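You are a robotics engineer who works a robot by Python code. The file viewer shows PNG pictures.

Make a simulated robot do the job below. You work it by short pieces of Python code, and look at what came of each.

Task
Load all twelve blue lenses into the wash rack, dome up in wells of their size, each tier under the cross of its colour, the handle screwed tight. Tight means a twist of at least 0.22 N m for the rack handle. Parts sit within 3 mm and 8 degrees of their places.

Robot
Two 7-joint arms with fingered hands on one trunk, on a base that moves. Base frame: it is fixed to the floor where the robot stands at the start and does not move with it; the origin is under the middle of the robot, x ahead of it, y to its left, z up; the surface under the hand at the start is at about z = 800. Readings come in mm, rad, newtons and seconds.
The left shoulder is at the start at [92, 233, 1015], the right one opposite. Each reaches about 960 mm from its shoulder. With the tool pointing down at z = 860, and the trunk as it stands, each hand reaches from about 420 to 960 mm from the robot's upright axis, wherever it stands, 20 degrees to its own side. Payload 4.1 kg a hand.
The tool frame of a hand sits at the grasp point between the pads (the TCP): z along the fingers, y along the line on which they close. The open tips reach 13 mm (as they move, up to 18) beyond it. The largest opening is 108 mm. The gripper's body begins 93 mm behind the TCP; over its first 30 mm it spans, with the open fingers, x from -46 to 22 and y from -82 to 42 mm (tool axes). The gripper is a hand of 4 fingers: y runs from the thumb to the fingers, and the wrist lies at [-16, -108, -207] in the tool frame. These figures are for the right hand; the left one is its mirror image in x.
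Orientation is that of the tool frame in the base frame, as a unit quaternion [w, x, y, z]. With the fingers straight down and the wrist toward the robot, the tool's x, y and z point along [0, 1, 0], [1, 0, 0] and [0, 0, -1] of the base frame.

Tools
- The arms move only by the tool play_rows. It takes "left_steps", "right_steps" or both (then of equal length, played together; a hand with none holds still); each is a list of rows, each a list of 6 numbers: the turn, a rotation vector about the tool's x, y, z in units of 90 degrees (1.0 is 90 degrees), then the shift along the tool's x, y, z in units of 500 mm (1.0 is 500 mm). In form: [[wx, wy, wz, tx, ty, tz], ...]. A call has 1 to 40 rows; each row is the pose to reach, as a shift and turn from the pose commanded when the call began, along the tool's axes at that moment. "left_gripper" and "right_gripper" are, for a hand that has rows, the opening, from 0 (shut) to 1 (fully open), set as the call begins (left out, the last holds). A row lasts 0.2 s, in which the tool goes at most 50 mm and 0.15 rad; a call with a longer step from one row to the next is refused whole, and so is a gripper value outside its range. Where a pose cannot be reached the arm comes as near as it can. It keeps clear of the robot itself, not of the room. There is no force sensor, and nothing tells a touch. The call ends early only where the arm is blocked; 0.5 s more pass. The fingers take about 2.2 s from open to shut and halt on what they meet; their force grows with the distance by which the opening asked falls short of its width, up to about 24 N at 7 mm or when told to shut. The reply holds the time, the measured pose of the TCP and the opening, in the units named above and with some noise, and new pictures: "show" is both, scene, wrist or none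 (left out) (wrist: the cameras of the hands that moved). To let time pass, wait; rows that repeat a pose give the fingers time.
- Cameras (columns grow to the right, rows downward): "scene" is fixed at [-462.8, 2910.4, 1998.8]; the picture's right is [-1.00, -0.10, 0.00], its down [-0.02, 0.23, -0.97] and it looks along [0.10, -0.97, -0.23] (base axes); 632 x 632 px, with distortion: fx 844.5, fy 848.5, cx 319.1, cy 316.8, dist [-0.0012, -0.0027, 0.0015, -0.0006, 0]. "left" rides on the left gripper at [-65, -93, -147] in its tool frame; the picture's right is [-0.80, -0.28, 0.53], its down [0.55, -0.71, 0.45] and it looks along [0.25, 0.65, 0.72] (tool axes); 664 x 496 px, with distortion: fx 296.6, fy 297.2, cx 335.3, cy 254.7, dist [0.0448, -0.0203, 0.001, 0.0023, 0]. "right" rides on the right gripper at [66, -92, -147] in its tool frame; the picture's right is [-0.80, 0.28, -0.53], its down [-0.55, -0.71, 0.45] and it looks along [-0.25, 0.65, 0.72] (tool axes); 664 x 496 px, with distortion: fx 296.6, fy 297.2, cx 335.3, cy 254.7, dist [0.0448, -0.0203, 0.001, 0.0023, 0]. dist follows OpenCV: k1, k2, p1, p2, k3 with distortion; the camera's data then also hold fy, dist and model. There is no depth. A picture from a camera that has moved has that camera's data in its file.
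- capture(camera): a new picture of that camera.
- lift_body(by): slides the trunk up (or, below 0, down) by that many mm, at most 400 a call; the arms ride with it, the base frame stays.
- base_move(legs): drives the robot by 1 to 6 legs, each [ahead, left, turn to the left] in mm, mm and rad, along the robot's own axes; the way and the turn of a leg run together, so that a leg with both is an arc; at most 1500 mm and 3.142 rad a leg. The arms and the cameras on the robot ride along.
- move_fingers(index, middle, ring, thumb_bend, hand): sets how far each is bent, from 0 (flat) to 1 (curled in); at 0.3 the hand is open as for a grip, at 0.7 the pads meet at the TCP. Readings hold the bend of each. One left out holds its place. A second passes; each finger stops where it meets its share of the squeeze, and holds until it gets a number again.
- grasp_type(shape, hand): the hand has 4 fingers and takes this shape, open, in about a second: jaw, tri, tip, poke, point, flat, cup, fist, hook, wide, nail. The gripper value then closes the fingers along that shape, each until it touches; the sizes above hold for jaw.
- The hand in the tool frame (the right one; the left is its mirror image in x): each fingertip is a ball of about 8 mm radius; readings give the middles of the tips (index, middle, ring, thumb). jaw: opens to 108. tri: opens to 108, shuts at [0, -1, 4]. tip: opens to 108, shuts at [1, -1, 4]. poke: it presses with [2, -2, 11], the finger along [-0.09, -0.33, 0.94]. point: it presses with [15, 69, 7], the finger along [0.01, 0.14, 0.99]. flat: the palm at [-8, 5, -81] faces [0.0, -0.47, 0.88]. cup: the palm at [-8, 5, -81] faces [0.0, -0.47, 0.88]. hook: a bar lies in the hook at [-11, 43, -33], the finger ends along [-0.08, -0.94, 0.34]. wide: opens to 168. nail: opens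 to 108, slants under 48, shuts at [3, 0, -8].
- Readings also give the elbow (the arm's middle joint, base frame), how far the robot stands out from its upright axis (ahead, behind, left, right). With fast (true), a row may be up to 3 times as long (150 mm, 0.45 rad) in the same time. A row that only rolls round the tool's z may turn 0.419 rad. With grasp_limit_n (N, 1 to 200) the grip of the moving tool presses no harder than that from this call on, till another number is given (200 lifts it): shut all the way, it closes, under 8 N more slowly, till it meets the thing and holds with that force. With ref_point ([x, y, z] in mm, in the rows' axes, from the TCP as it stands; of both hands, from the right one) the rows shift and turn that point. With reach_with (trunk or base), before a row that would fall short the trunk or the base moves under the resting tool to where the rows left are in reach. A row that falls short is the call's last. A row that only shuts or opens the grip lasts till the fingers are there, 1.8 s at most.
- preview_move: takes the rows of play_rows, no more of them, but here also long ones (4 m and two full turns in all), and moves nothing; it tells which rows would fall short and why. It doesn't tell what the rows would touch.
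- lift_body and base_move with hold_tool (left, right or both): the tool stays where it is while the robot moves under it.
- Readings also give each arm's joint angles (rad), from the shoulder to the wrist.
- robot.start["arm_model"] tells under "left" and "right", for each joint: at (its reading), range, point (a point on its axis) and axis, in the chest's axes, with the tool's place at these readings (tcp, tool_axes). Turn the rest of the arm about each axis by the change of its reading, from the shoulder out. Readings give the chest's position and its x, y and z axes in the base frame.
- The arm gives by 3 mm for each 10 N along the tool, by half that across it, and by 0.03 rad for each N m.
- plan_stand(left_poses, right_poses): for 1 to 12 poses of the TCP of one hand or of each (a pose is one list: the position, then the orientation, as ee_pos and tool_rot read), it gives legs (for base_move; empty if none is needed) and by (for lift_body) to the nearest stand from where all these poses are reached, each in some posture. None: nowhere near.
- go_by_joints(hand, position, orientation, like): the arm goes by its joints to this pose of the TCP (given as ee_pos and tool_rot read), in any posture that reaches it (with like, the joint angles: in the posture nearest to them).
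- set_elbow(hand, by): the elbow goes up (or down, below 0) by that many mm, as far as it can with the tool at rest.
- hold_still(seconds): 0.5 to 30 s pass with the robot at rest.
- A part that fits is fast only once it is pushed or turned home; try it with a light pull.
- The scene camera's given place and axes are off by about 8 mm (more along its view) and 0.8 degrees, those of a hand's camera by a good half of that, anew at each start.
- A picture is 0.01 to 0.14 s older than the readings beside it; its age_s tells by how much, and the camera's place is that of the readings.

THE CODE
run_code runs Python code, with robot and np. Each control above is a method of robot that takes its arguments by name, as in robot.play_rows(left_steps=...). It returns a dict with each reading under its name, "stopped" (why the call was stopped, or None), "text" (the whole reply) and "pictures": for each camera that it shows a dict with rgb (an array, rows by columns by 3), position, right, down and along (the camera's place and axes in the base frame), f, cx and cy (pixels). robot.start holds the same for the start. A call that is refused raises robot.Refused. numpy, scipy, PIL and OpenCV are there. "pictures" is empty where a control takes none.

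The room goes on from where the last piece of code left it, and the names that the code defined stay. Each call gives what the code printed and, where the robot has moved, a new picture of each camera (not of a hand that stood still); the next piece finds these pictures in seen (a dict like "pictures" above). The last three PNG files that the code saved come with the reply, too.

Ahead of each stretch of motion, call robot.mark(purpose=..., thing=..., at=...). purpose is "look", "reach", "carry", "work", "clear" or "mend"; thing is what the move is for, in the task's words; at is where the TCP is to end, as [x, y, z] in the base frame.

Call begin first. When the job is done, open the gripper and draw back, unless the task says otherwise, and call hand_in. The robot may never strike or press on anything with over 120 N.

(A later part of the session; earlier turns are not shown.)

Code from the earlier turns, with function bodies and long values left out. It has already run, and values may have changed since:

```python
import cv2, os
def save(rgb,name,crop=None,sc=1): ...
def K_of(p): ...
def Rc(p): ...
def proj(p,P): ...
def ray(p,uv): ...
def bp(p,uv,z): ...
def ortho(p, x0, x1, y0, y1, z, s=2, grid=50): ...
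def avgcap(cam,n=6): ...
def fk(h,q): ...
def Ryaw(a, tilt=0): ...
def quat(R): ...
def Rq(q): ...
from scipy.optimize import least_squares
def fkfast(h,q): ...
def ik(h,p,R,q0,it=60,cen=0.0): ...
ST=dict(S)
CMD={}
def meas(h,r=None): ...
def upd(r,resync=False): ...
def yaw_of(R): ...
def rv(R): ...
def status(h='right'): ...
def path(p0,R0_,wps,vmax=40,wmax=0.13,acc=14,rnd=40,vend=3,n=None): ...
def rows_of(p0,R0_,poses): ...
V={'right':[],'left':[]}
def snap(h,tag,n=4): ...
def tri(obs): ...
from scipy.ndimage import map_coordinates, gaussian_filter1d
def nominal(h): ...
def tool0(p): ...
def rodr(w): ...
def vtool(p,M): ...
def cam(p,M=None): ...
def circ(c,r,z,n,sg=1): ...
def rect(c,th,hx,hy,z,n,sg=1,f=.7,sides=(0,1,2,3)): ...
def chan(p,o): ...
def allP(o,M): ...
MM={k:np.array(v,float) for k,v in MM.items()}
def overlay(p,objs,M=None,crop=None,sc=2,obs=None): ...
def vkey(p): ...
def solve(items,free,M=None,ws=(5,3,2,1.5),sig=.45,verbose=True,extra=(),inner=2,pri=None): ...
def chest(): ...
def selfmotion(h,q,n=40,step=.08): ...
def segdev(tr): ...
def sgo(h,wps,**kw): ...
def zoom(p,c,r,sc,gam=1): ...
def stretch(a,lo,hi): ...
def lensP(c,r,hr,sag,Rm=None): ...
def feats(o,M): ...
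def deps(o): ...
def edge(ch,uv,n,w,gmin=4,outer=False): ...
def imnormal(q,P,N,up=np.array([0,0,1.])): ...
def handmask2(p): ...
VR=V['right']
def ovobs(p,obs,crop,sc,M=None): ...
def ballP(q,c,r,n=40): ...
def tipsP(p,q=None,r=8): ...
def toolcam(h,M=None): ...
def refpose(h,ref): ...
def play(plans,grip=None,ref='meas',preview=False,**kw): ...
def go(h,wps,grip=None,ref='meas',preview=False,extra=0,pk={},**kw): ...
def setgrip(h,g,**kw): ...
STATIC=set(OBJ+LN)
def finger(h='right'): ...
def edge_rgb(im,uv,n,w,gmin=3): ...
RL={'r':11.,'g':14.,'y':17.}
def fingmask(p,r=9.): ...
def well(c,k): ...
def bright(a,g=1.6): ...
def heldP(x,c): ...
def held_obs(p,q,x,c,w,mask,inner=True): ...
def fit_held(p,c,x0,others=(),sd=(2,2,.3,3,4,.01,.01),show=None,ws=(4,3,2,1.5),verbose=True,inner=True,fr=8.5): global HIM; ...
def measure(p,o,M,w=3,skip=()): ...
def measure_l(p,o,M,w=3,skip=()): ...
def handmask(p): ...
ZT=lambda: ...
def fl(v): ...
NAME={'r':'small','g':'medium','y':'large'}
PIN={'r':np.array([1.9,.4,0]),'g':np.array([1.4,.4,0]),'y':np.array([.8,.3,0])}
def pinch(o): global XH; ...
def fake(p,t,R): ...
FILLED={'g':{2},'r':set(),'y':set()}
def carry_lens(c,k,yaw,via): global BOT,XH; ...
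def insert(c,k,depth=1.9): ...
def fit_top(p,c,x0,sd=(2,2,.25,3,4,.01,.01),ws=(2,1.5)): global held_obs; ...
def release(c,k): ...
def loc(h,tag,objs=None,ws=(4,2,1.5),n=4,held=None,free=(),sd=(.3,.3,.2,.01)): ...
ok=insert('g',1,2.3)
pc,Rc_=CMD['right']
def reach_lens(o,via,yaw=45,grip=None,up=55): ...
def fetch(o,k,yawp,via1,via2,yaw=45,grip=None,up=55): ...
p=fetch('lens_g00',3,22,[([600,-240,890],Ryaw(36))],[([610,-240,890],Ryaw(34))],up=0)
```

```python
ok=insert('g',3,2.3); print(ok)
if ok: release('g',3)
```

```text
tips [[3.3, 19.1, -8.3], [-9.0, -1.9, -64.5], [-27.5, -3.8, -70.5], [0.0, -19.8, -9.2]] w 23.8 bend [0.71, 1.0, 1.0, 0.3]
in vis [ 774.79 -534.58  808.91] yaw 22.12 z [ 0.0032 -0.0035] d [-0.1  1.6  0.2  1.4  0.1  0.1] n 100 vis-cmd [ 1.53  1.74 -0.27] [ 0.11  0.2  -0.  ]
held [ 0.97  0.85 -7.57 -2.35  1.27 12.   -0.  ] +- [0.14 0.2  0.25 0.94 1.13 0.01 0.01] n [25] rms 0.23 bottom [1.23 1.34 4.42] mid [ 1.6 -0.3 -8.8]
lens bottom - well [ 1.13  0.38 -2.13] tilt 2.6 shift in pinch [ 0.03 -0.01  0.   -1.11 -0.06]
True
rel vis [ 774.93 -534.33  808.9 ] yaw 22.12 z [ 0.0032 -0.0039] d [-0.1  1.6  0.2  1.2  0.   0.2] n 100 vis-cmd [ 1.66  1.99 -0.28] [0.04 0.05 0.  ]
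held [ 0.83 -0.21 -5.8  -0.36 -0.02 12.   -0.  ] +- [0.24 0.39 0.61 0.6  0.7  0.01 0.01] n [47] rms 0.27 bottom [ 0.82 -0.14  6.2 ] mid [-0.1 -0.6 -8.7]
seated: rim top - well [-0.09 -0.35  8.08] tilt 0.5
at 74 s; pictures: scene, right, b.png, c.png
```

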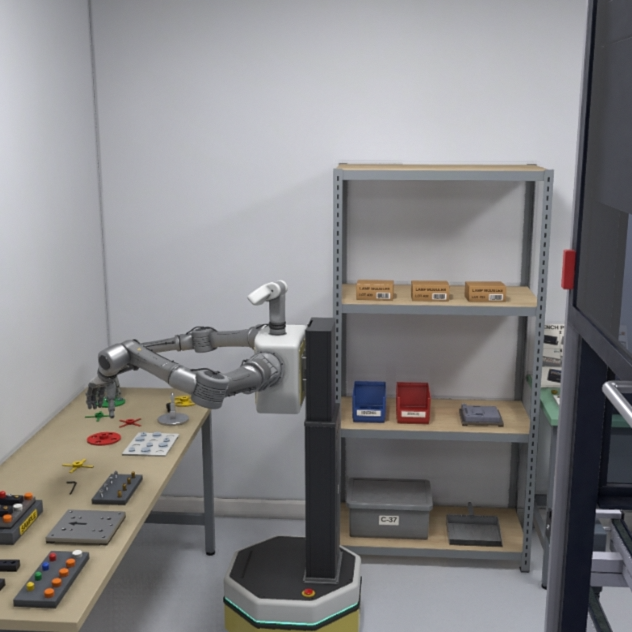

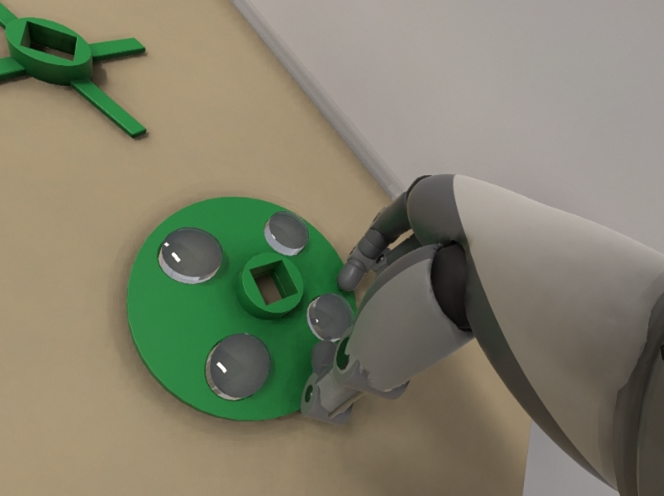

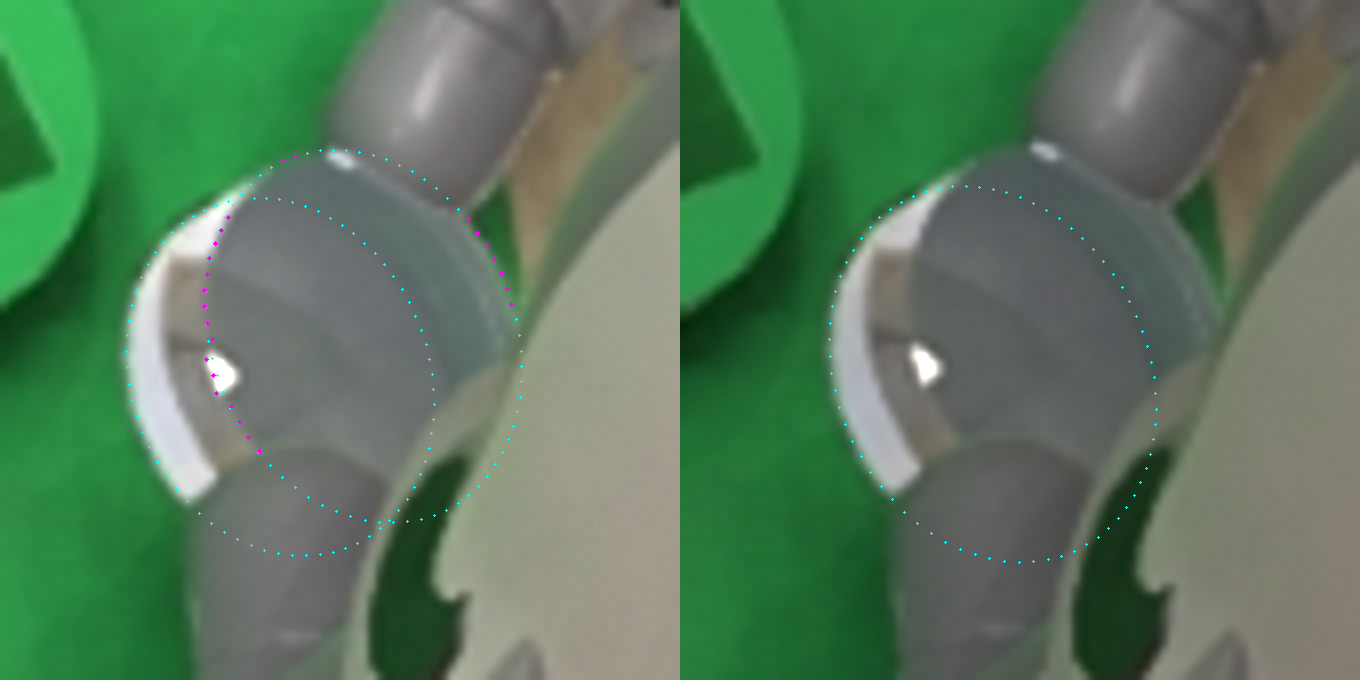

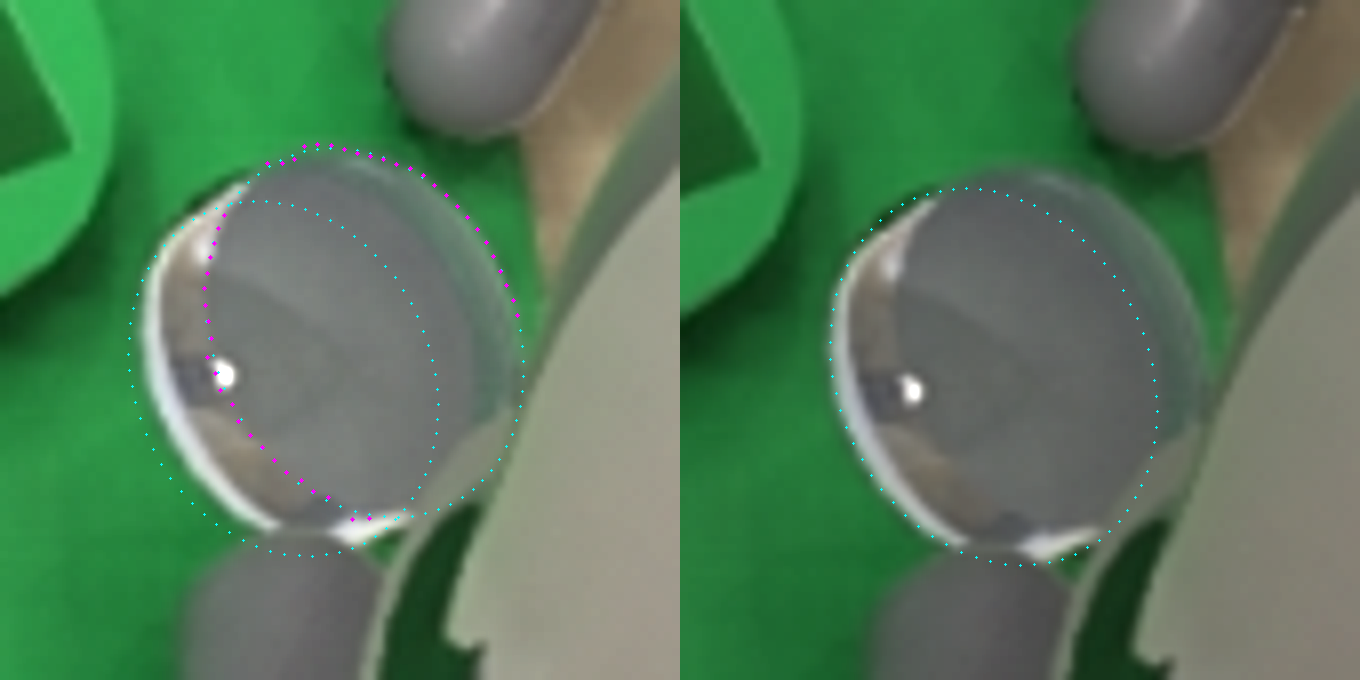

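```python
def postP(x,y,th,hs=(10,8,6),zs=(30,60,90),ch=1.5,stud=(4,103)):
    zb=MM['z0'][0]+MM['base'][3]; P=[]; z0=0; th=np.radians(th)
    for h,z in zip(hs,zs):
        P.append(rect((x,y),th,h,h,zb+z-ch,5,1,1)[0]); P.append(rect((x,y),th,h,h,zb+z0,5,1,1)[0]); z0=z
    P.append(circ((x,y),stud[0],zb+stud[1],16)[0]); return np.vstack(P)
bx,by=MM['base'][:2]; ims=[]
for v in (VR[0],VR[3],VR[4],VR[5]):
    c=proj(cam(v),[bx,by,855.]).astype(int); r=45 if v is not VR[0] else 30
    crop=(c[0]-r,c[1]-r,c[0]+r,c[1]+r); ims.append(stretch(overlay(v,[postP(bx,by,2.)],crop=crop,sc=720//(2*r)),50,210))
save(np.vstack([np.hstack(ims[:2]),np.hstack(ims[2:])]),'a.png')
```

```text
at 74 s; pictures: a.png
```

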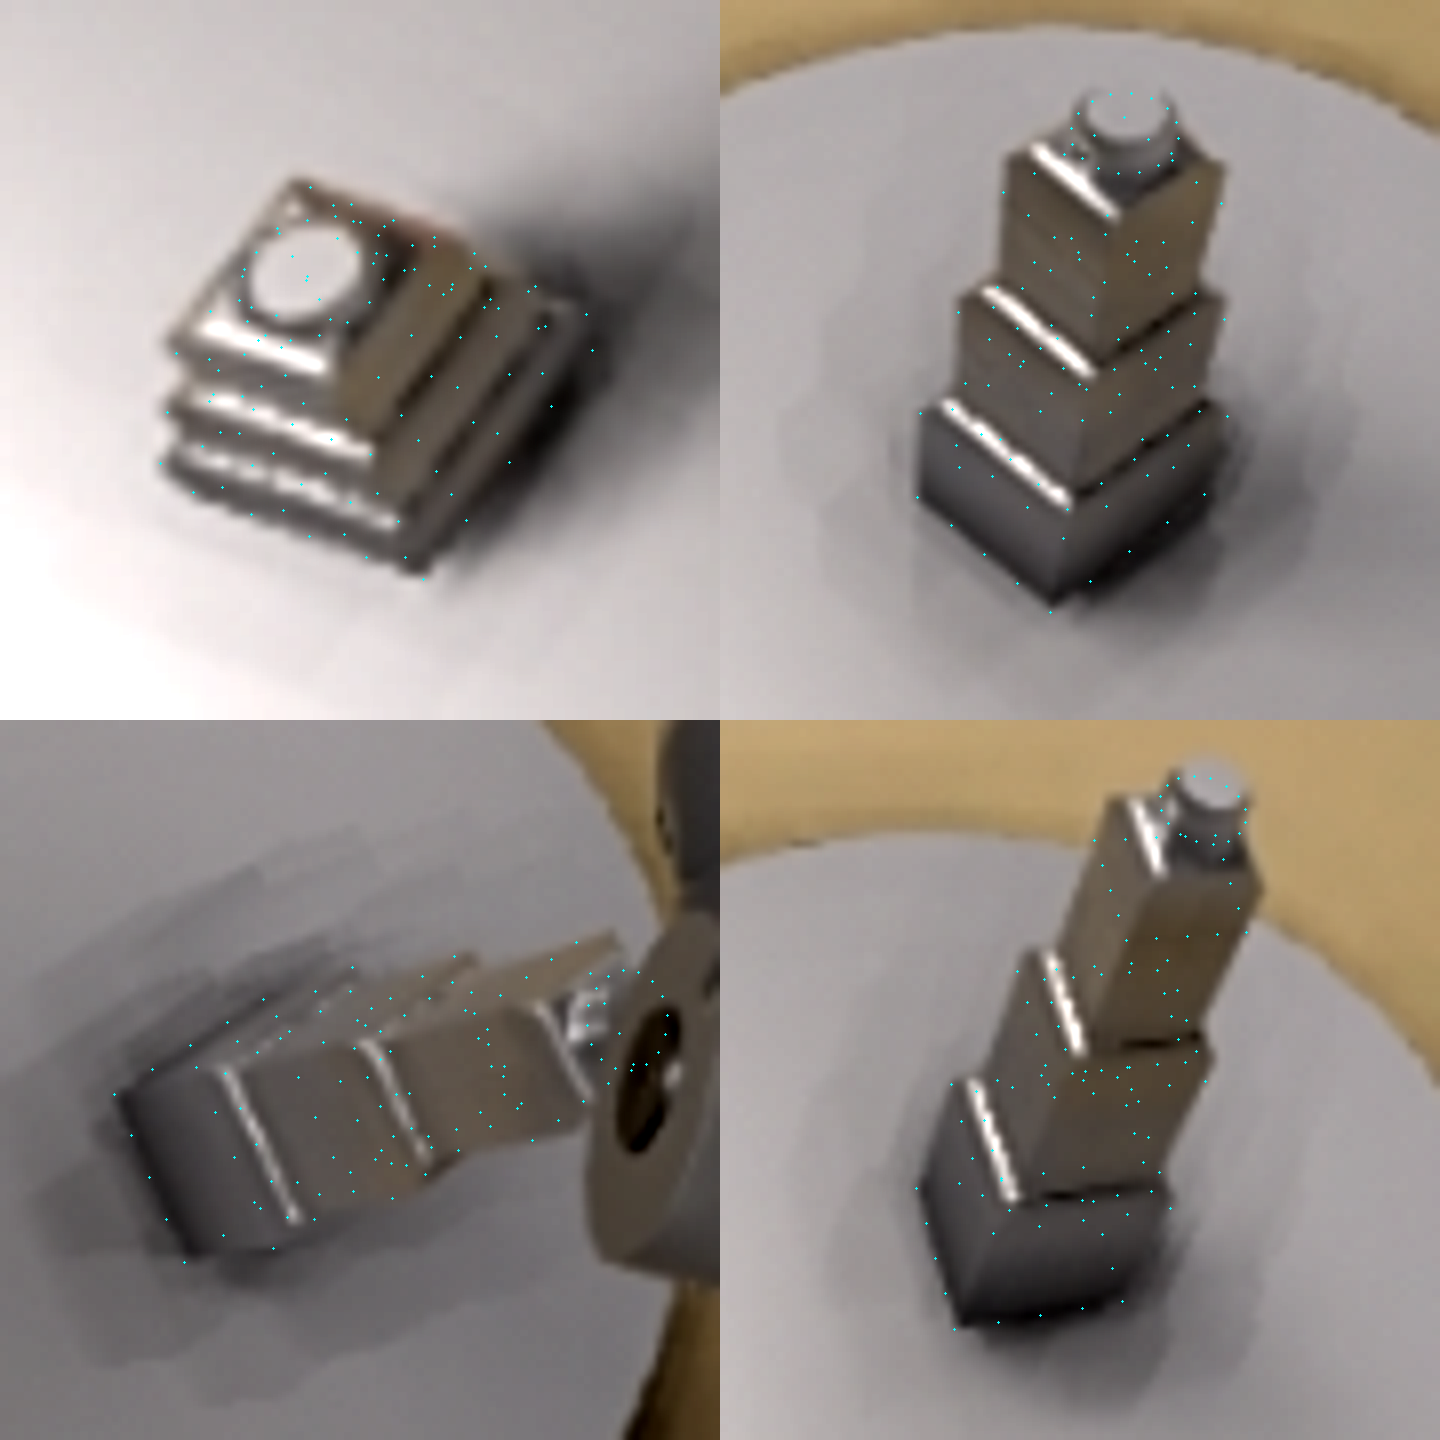

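```python
def post_feats(x):
    # x: cx,cy,th,h1,h2,h3,zb,z1,z2,z3,ridge inset
    cx,cy,th=x[:3]; th=np.radians(th); U=np.array([[np.cos(th+k*np.pi/2),np.sin(th+k*np.pi/2),0] for k in range(4)]); c=np.array([cx,cy,0]); F=[]
    zs=[x[6],x[7],x[8],x[9]]
    for s in range(3):
        h=x[3+s]
        for k in range(4):
            d=U[k]+U[(k+1)%4]; F.append(('v',s,k,c+h*d+np.outer(np.linspace(zs[s]+(4 if s==0 else 10),zs[s+1]-5,6),[0,0,1]),d))
        F.append(('r',s,2,c+(h-x[10])*U[2]+np.outer(np.linspace(-.55,.55,8)*h,U[1])+[0,0,zs[s+1]],U[2]))
    for k in range(4): F.append(('b',0,k,c+x[3]*U[k]+np.outer(np.linspace(-.75,.75,8)*x[3],U[(k+1)%4])+[0,0,zs[0]],U[k]))
    return F
def post_obs(v,x,w,steps=(0,1,2)):
    q=cam(v); im=v['rgb'].astype(np.float32); lum=im.mean(2); im4=np.dstack([lum,(im[...,0]-im[...,2])*1.5]); im4=np.dstack([im4,np.zeros_like(lum)]); out=[]; F=post_feats(x)
    vd=np.array([x[0],x[1],860])-q['position']; side=np.cross(vd,[0,0,1.]); hm=cv2.erode(handmask2(v).astype(np.uint8),np.ones((3,3)))
    for fi,(ty,s,k,P,d) in enumerate(F):
        if s not in steps: continue
        if ty=='v':
            sc=[abs(F[s*5+j][4]@side) for j in range(4)]
            if abs(d@side)<max(sc)-1e-6: continue
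        if ty in'br' and d@vd>=0: continue
        uv=proj(q,P); t=uv[-1]-uv[0]; L=np.linalg.norm(t)
        if L<5: continue
        t/=L; n=np.array([t[1],-t[0]])
        for i in range(len(P)):
            if not(6<uv[i,0]<657 and 6<uv[i,1]<489) or (uv[i,0]>297 and uv[i,1]>250): continue
            if ty=='r':
                tt=np.arange(-w,w+.01,.2); xy=uv[i]+tt[:,None]*n; s_=gaussian_filter1d(map_coordinates(lum,[xy[:,1],xy[:,0]],order=3),2); j=np.argmax(s_)
                e=uv[i]+tt[j]*n if 0<j<len(tt)-1 and s_[j]-s_.min()>12 else None
            else: e=edge_rgb(im4,uv[i],n,w,3)
            if e is not None: out.append((fi,i,*e,*n))
    return np.array(out).reshape(-1,6)
xp=np.array([bx,by,2,10,8,6,812.5,843,874,906,.8]); x0=xp.copy(); sdp=np.array([2,2,5,.5,.5,.5,3,5,5,5,.5]); PV=[VR[0],VR[3],VR[4],VR[5],VR[1],VR[2]]
for w in (3,2.5,2,1.5):
    ob=[post_obs(v,xp,w) for v in PV]; qs=[cam(v) for v in PV]
    def res(x):
        F=post_feats(x); r=[]
        for q,d in zip(qs,ob):
            if len(d): r.append(np.sum((proj(q,np.array([F[int(a)][3][int(b)] for a,b in d[:,:2]]))-d[:,2:4])*d[:,4:6],1)/.35)
        r=np.concatenate(r); k=1.5; return np.r_[np.sign(r)*k*np.sqrt(np.log1p((r/k)**2)),(x-x0)/sdp]
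    s=least_squares(res,xp); xp=s.x
print(np.round(xp,2),np.round(np.sqrt(np.diag(np.linalg.inv(s.jac.T@s.jac))),2),[len(d) for d in ob],s.fun.std(),MM['base'],MM['z0'])
ims=[]
for v,d in zip(PV[:4],ob):
    c=proj(cam(v),[bx,by,855.]).astype(int); r=45 if v is not VR[0] else 30; sc=720//(2*r)
    crop=(c[0]-r,c[1]-r,c[0]+r,c[1]+r); F=post_feats(xp); im=stretch(overlay(v,[np.array([F[int(a)][3][int(b)] for a,b in d[:,:2]]),circ(xp[:2],4,917,16)[0]],crop=crop,sc=sc),50,210)
    for u in (d[:,2:4]+.5-crop[:2])*sc-.5: cv2.circle(im,(int(round(u[0])),int(round(u[1]))),1,(255,0,255),-1)
    ims.append(im)
save(np.vstack([np.hstack(ims[:2]),np.hstack(ims[2:])]),'a.png')
```

```text
[ 422.81 -302.65    3.63   10.01    7.94    5.94  811.11  844.33  877.16  910.27    1.68] [0.04 0.04 0.32 0.04 0.03 0.03 0.3  0.29 0.24 0.23 0.06] [39, 70, 65, 72, 39, 75] 0.7257489661035051 [ 422.87127059 -302.75246769   63.12154623   10.34805677] [801.40067495]
at 74 s; pictures: a.png
```

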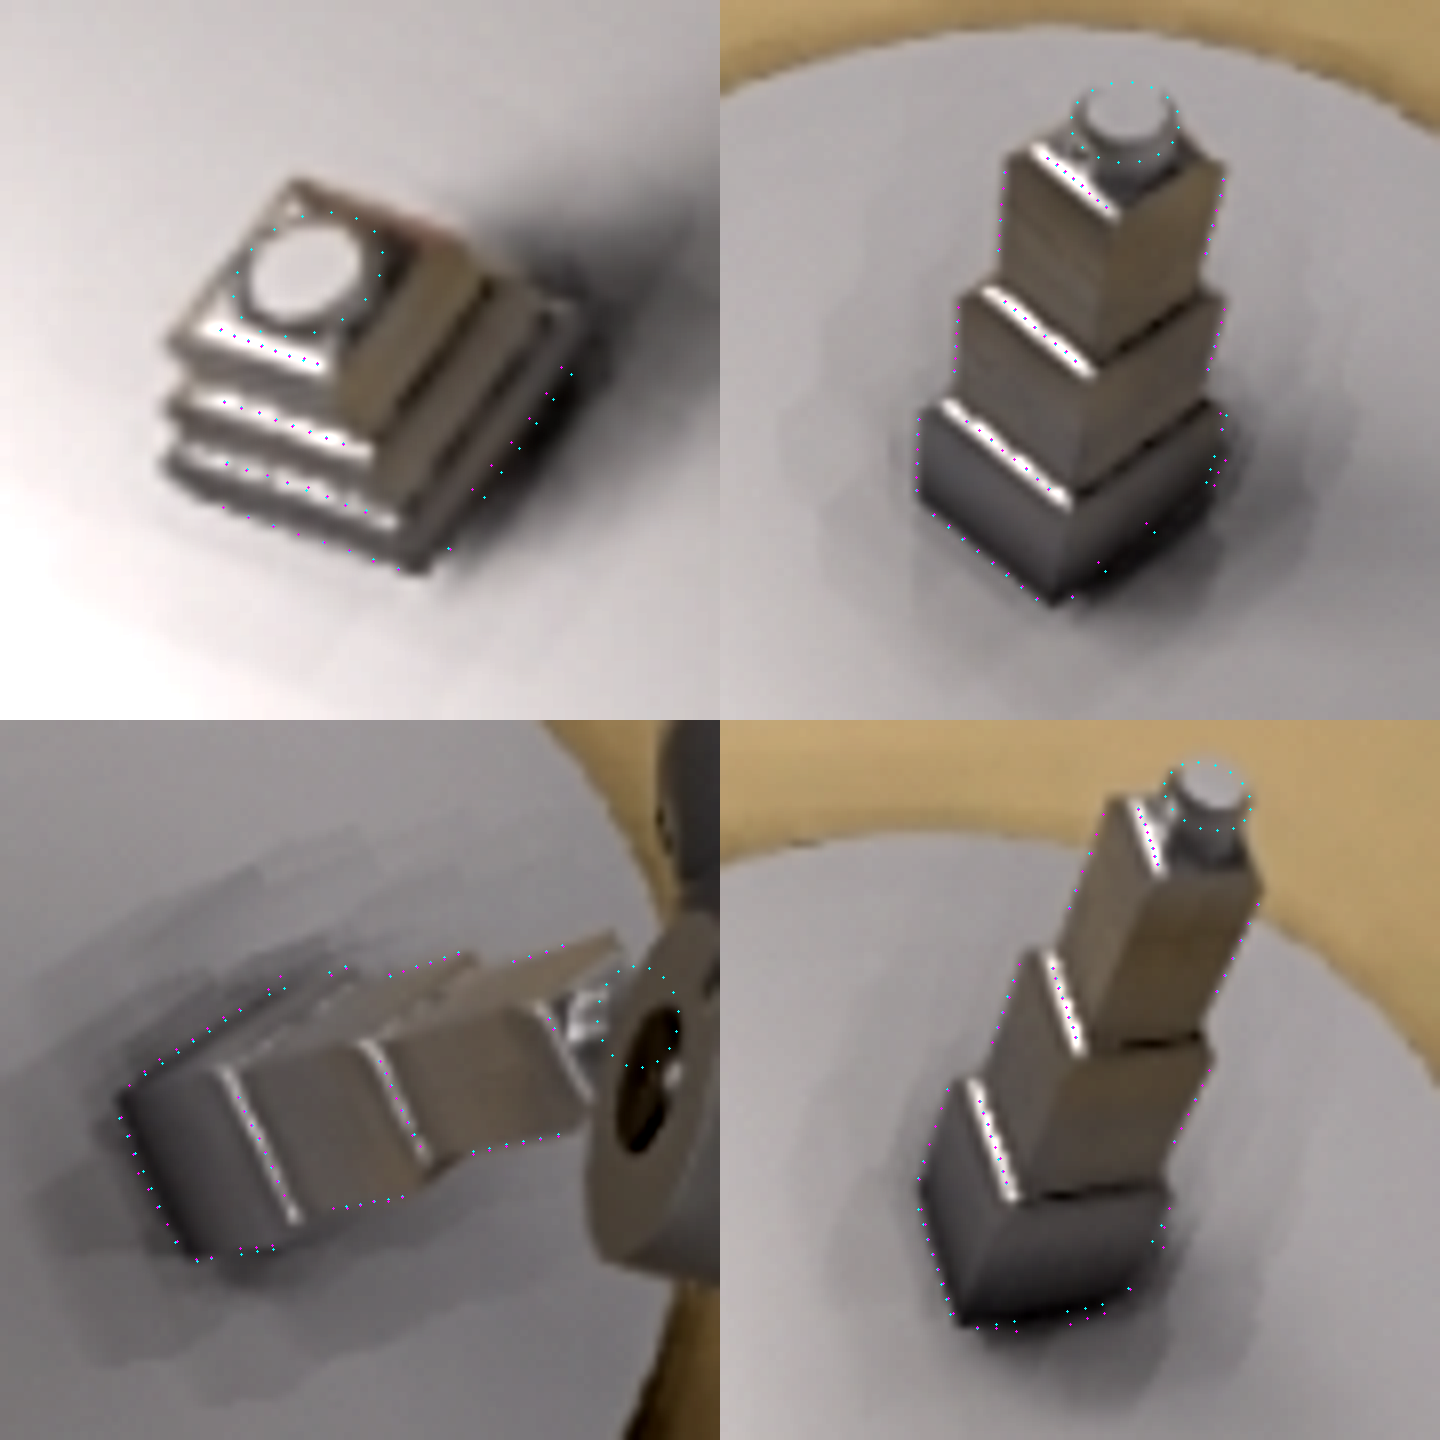

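```python
POST=xp.copy()
def Rt(yaw,th=22): return Ryaw(yaw)@rodr([0,np.radians(th),0])
x,y,th=MM['tier_g']; ZH=MM['z0'][0]+MM['T'][1]; hub=np.array([x,y,ZH-3.5]); Rg=Rt(th); print(hub,th)
pc,Rc_=CMD['right']
robot.mark(purpose='reach',thing='green tier',at=fl(hub))
mid=[(pc+[0,0,40],Rc_),([762,-515,875],Rt(8,10))]
full=mid+[(hub+[0,0,45],Rg),(hub,Rg)]
print(go('right',full,ref='cmd',preview=True))
px,py,pa=POST[:3]
print(go('right',full+[(hub+[0,0,60],Rg),([600,-400,975],Rt(40)),([px,py,960],Rt(pa+90)),([px,py,835],Rt(pa+90))],ref='cmd',preview=True,pk=dict(vmax=50,acc=100,vend=40,wmax=.148)))
```

```text
[ 752.70863575 -496.9157417   816.52161985] -14.07282411800506
every row is in reach
right fingertips at the last pose, as now bent (base frame): [[777.0, -505.0, 824.0], [742.0, -523.0, 861.0], [734.0, -541.0, 862.0], [725.0, -494.0, 824.0]]
every row is in reach
right fingertips at the last pose, as now bent (base frame): [[423.0, -276.0, 843.0], [451.0, -305.0, 880.0], [470.0, -307.0, 880.0], [429.0, -329.0, 843.0]]
at 74 s; pictures: scene
```

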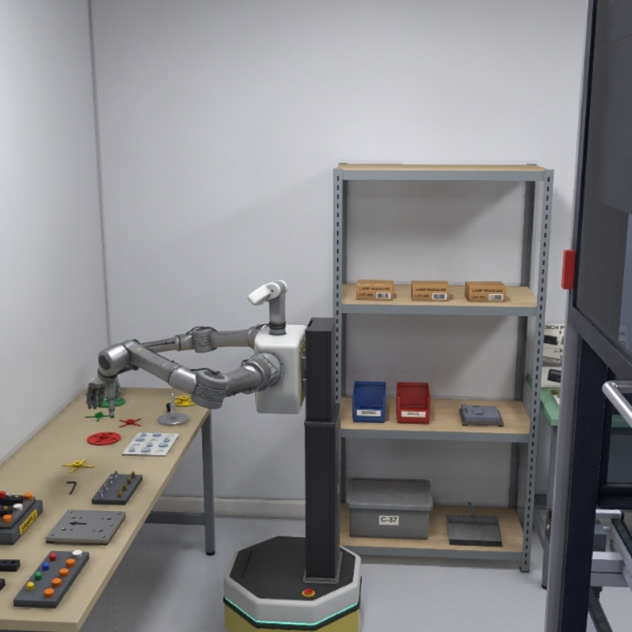

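```python
sgo('right',mid,ref='cmd',pk=dict(rnd=25,vend=4))
upd(robot.grasp_type(shape='tip',hand='right')); finger()
sgo('right',[(hub+[0,0,40],Rg)],ref='cmd',grip=0.44,pk=dict(vend=2,acc=8,vmax=25,wmax=.07)); finger(); status()
p=loc('right','hub',free=['tier_g'])
save(bright(overlay(p,tipsP(p,r=7.5)+[allP('tier_g',MM)],crop=(150,150,480,480),sc=4),1.3),'a.png')
```

```text
tips [[0.2, 59.0, 4.1], [-9.2, -4.5, -51.5], [-26.7, -8.1, -60.4], [-6.8, -59.4, 1.6]] w 103.4 bend [0.31, 0.93, 0.95, 0.31]
tips [[-0.1, 31.5, 4.0], [-9.7, -4.1, -50.5], [-26.7, -8.1, -60.4], [-3.0, -31.6, 3.1]] w 47.7 bend [0.52, 0.93, 0.95, 0.52]
right t 79.5 pos [ 753.4 -495.4  856. ] yaw -14.2 z-axis [ 0.089  0.365 -0.927] meas-cmd [ 0.7  1.5 -0.5] [ 0.002  0.003 -0.002] grip 47.7 q [ 1.2   1.   -1.32  1.29  1.23 -0.65  1.08]
hub vis [ 752.3  -495.98  856.08] yaw -14.10 z [0.0885 0.3648] d [-0.5  0.1 -0.2 -0.5 -0.3  1. ] n 85 vis-cmd [-0.41  0.94 -0.45] [-0.18 -0.07  0.  ]
at 79 s; pictures: scene, right, a.png
```

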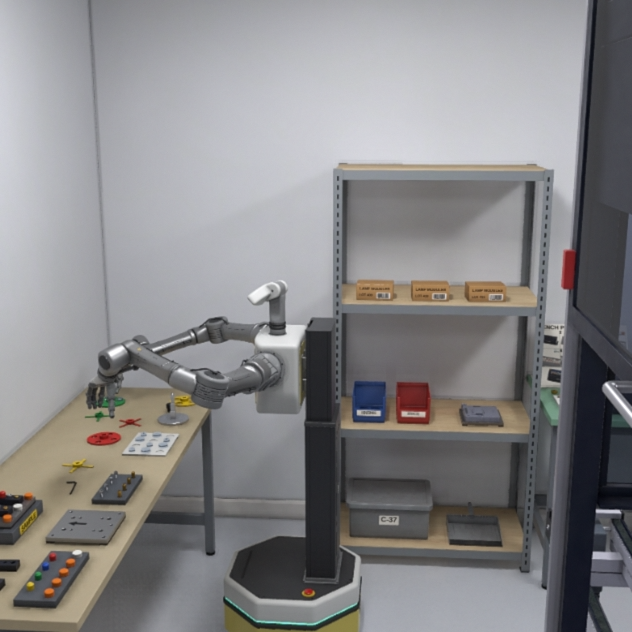

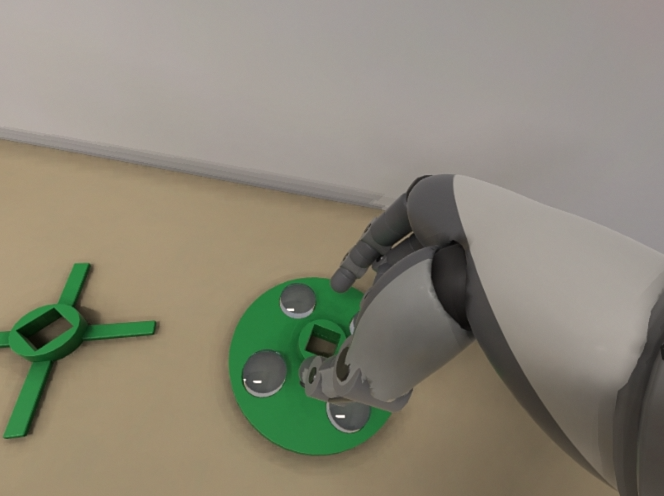

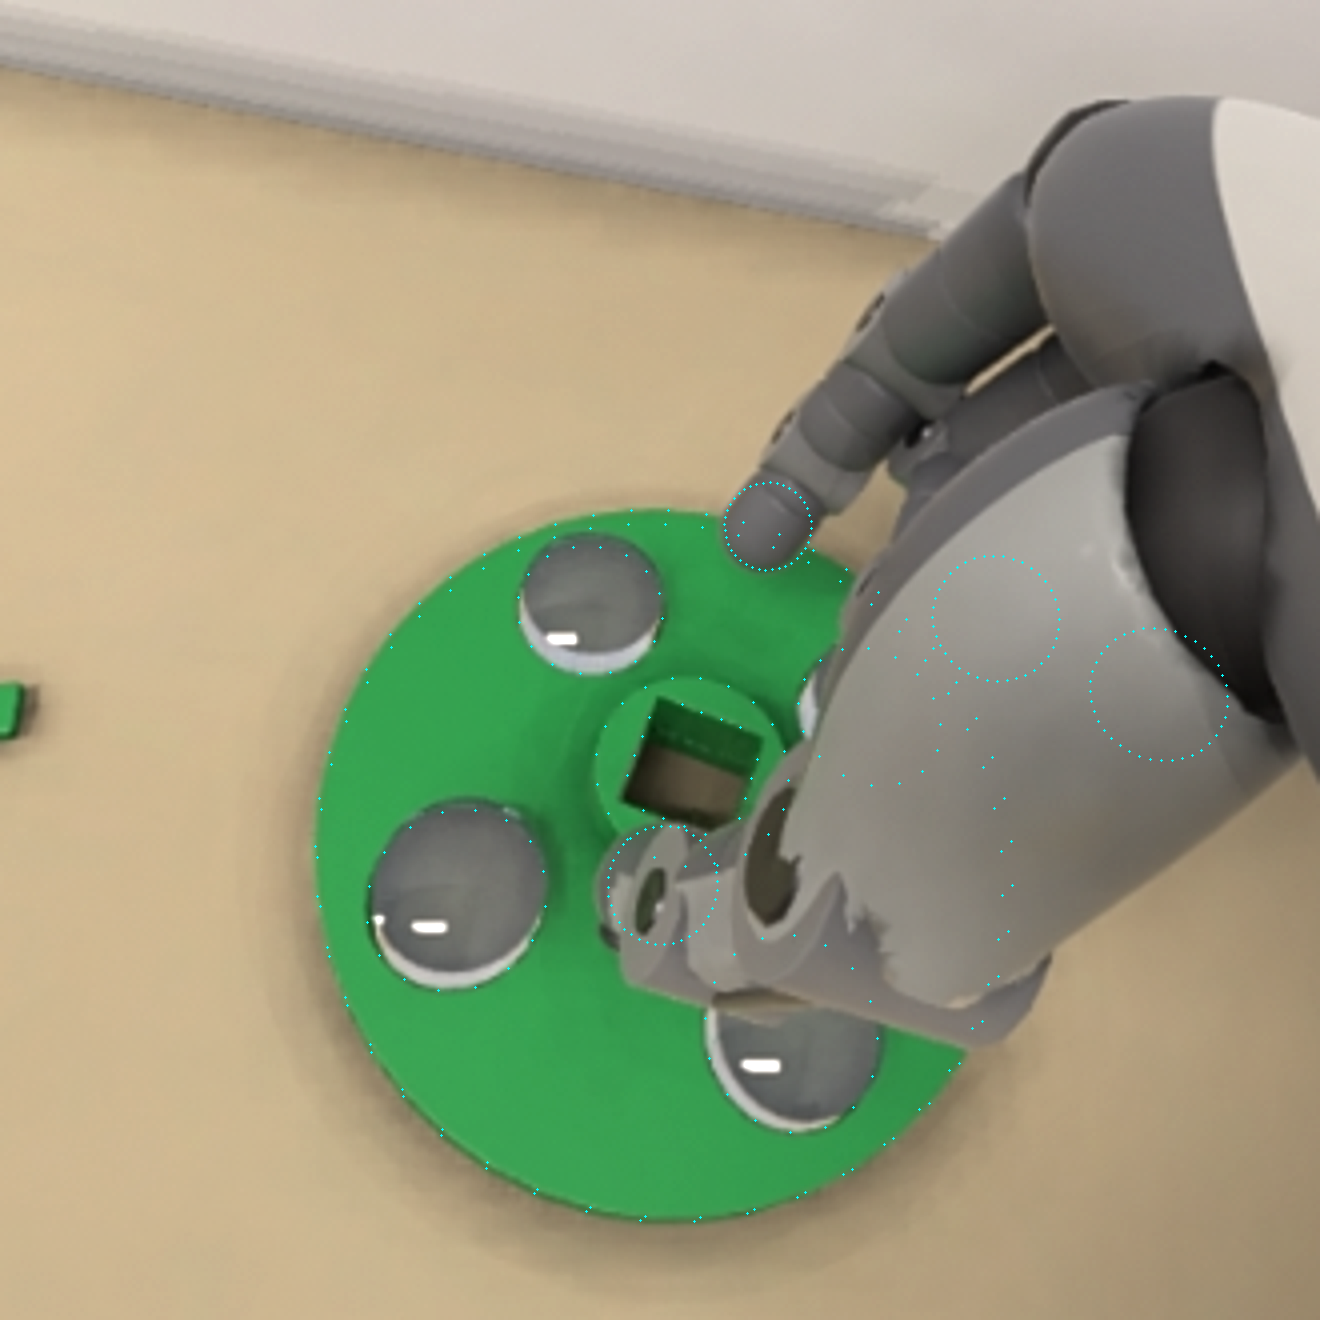

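```python
G=np.array([-.4,0,3.7])
x,y,th=MM['tier_g']; hub=np.array([x,y,816.2]); Rg=Rt(th); tg=hub-Rg@G
robot.mark(purpose='reach',thing='green tier',at=fl(tg))
sgo('right',[(tg,Rg)],ref='vis',pk=dict(vend=1.5,acc=6,vmax=15))
p=loc('right','hub2',free=['tier_g']); t,R=vtool(p,MM); x,y,th=MM['tier_g']; hub[:2]=x,y; e=Ryaw(th).T@(hub-(t+R@G)); print('err',np.round(e,2)); finger()
save(bright(overlay(p,tipsP(p,r=7.5)+[allP('tier_g',MM)],crop=(200,200,440,440),sc=5),1.3),'a.png')
```

```text
hub2 vis [ 751.98 -498.82  821.43] yaw -14.06 z [0.0901 0.3618] d [0.1 0.9 0.2 0.4 0.  0.1] n 68 vis-cmd [-0.81  0.15  1.2 ] [-0.1  -0.06 -0.02]
err [0.83 0.   1.65]
tips [[-0.1, 31.5, 4.0], [-9.7, -4.1, -50.5], [-26.7, -8.1, -60.4], [-3.0, -31.6, 3.1]] w 47.7 bend [0.52, 0.93, 0.95, 0.52]
at 81 s; pictures: scene, right, a.png
```

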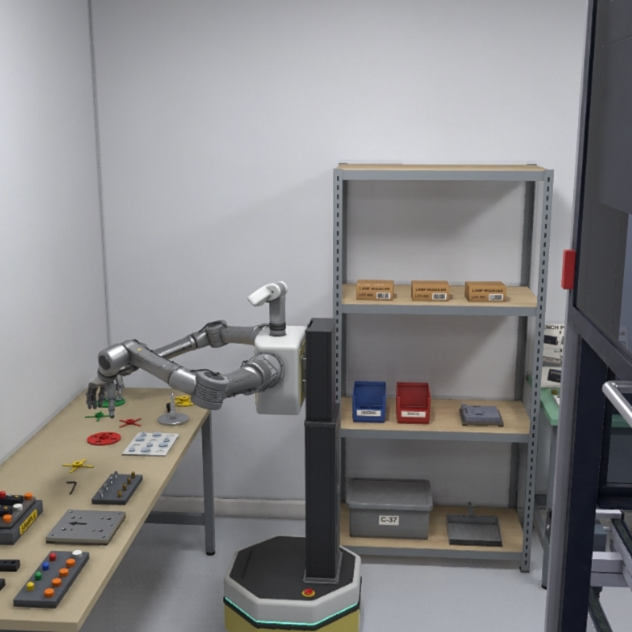

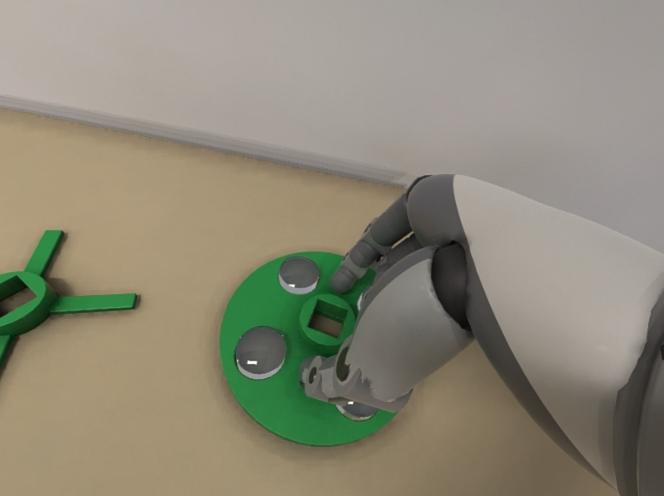

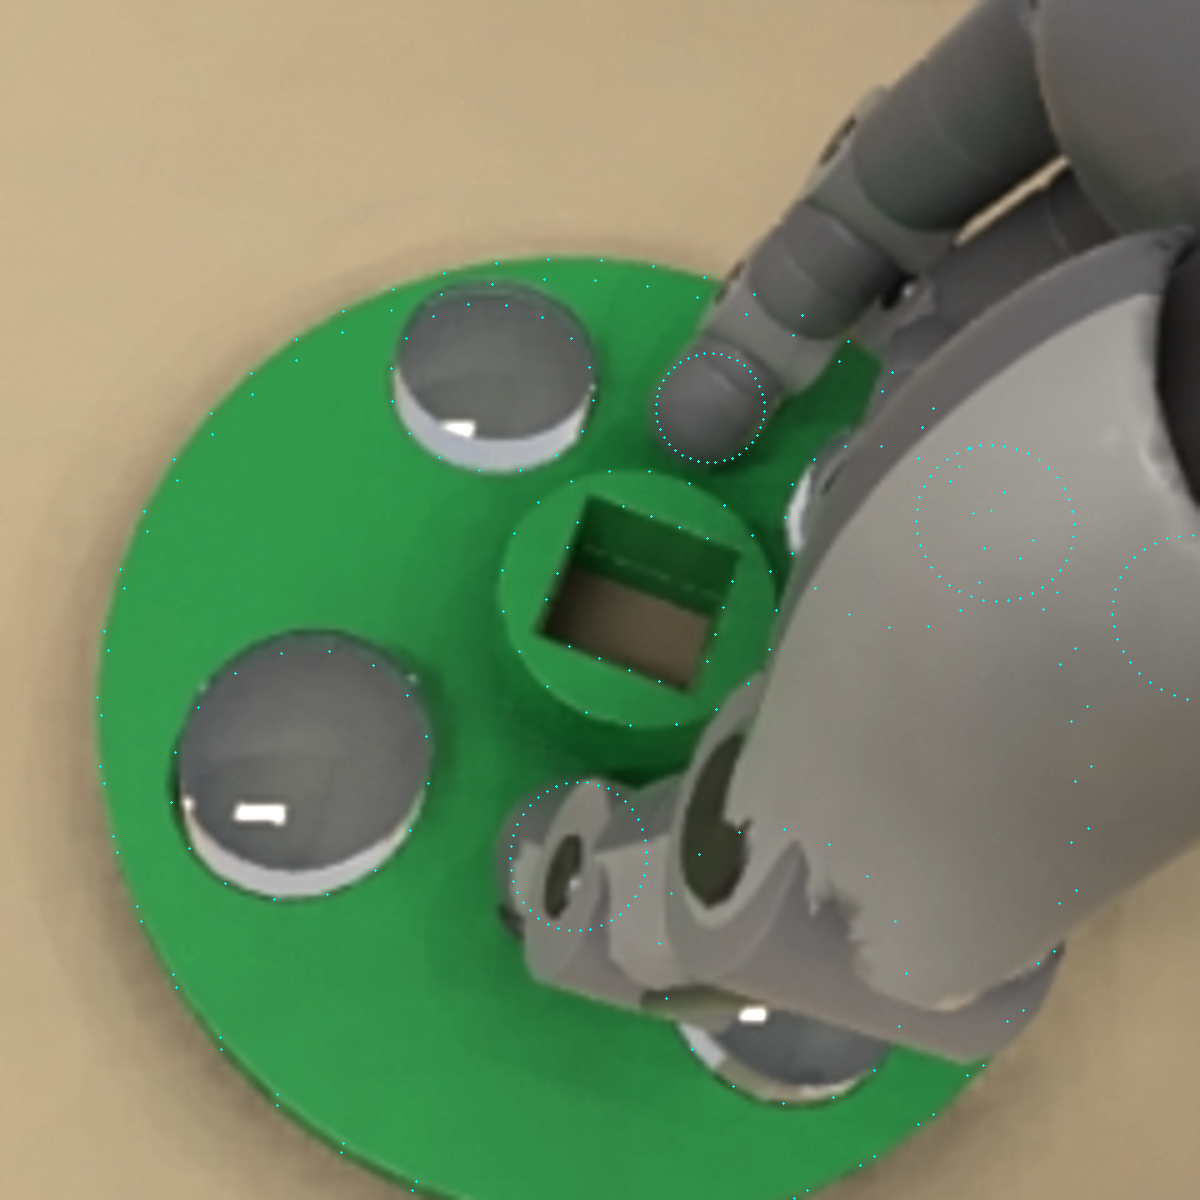

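```python
play({'right':[(hub-R@G,R)]},ref='vis')
p=loc('right','hub3',free=['tier_g']); t,R=vtool(p,MM); x,y,th=MM['tier_g']; hub[:2]=x,y; e=Ryaw(th).T@(hub-(t+R@G)); print('err',np.round(e,2)); finger()
if abs(e[2])<1.1 and abs(e[0])<1.5:
    setgrip('right',0,grasp_limit_n=16); finger()
    p=loc('right','hubpinch',free=['tier_g'],sd=(1,1,1)); t,R=vtool(p,MM)
    save(bright(overlay(p,tipsP(p,r=7.5)+[allP('tier_g',MM)],crop=(200,200,440,440),sc=5),1.3),'a.png')
```

```text
hub3 vis [ 751.95 -498.11  821.07] yaw -14.07 z [0.0905 0.3615] d [-0.3  0.4  0.1  0.2  0.1  0.2] n 65 vis-cmd [-1.06  0.06  2.49] [-0.02  0.07 -0.02]
err [0.21 0.17 1.29]
tips [[-0.1, 31.5, 4.0], [-9.7, -4.1, -50.5], [-26.7, -8.1, -60.4], [-3.0, -31.6, 3.1]] w 47.4 bend [0.52, 0.93, 0.95, 0.52]
at 81 s; pictures: scene
```

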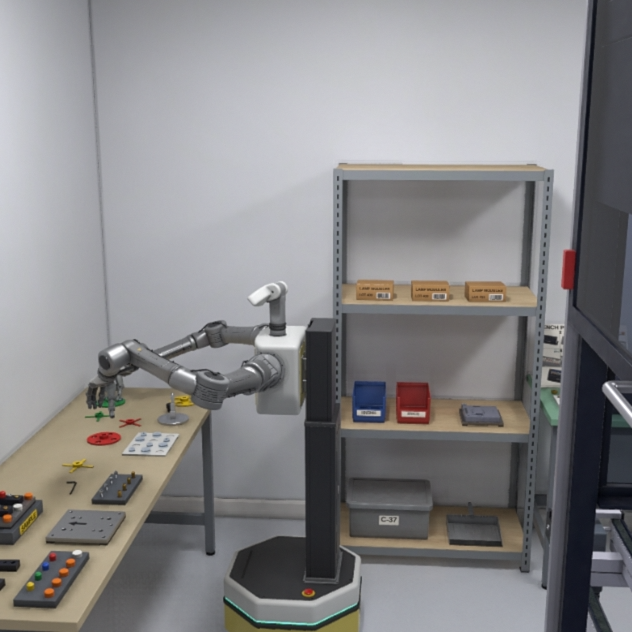

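```python
pc,Rc_=CMD['right']; play({'right':[(pc+[0,0,1.7],Rc_)]},ref='cmd')
setgrip('right',0,grasp_limit_n=16); finger()
p=loc('right','hubpinch',free=['tier_g'],sd=(1,1,1)); t,R=vtool(p,MM)
print('tips z',[(t+R@c)[2].round(1) for c in p['tips'][[0,3]]], 'hub in tool',np.round(R.T@(np.array([*MM['tier_g'][:2],817.5])-t),2))
save(bright(overlay(p,tipsP(p,r=7.5)+[allP('tier_g',MM)],crop=(200,200,440,440),sc=5),1.3),'a.png')
```

```text
tips [[1.5, 21.5, 3.7], [-9.7, -4.5, -56.3], [-27.1, -7.1, -64.9], [-1.3, -22.7, 4.0]] w 32.2 bend [0.6, 0.96, 0.98, 0.58]
hubpinch vis [ 752.73 -497.68  820.85] yaw -14.07 z [0.0904 0.3608] d [-0.7  1.1 -0.4  0.4  0.2  0.4] n 67 vis-cmd [-0.28  0.49  0.57] [-0.21  0.05 -0.14]
tips z [np.float64(818.0), np.float64(816.7)] hub in tool [-0.69 -0.7   3.33]
at 84 s; pictures: scene, right, a.png
```

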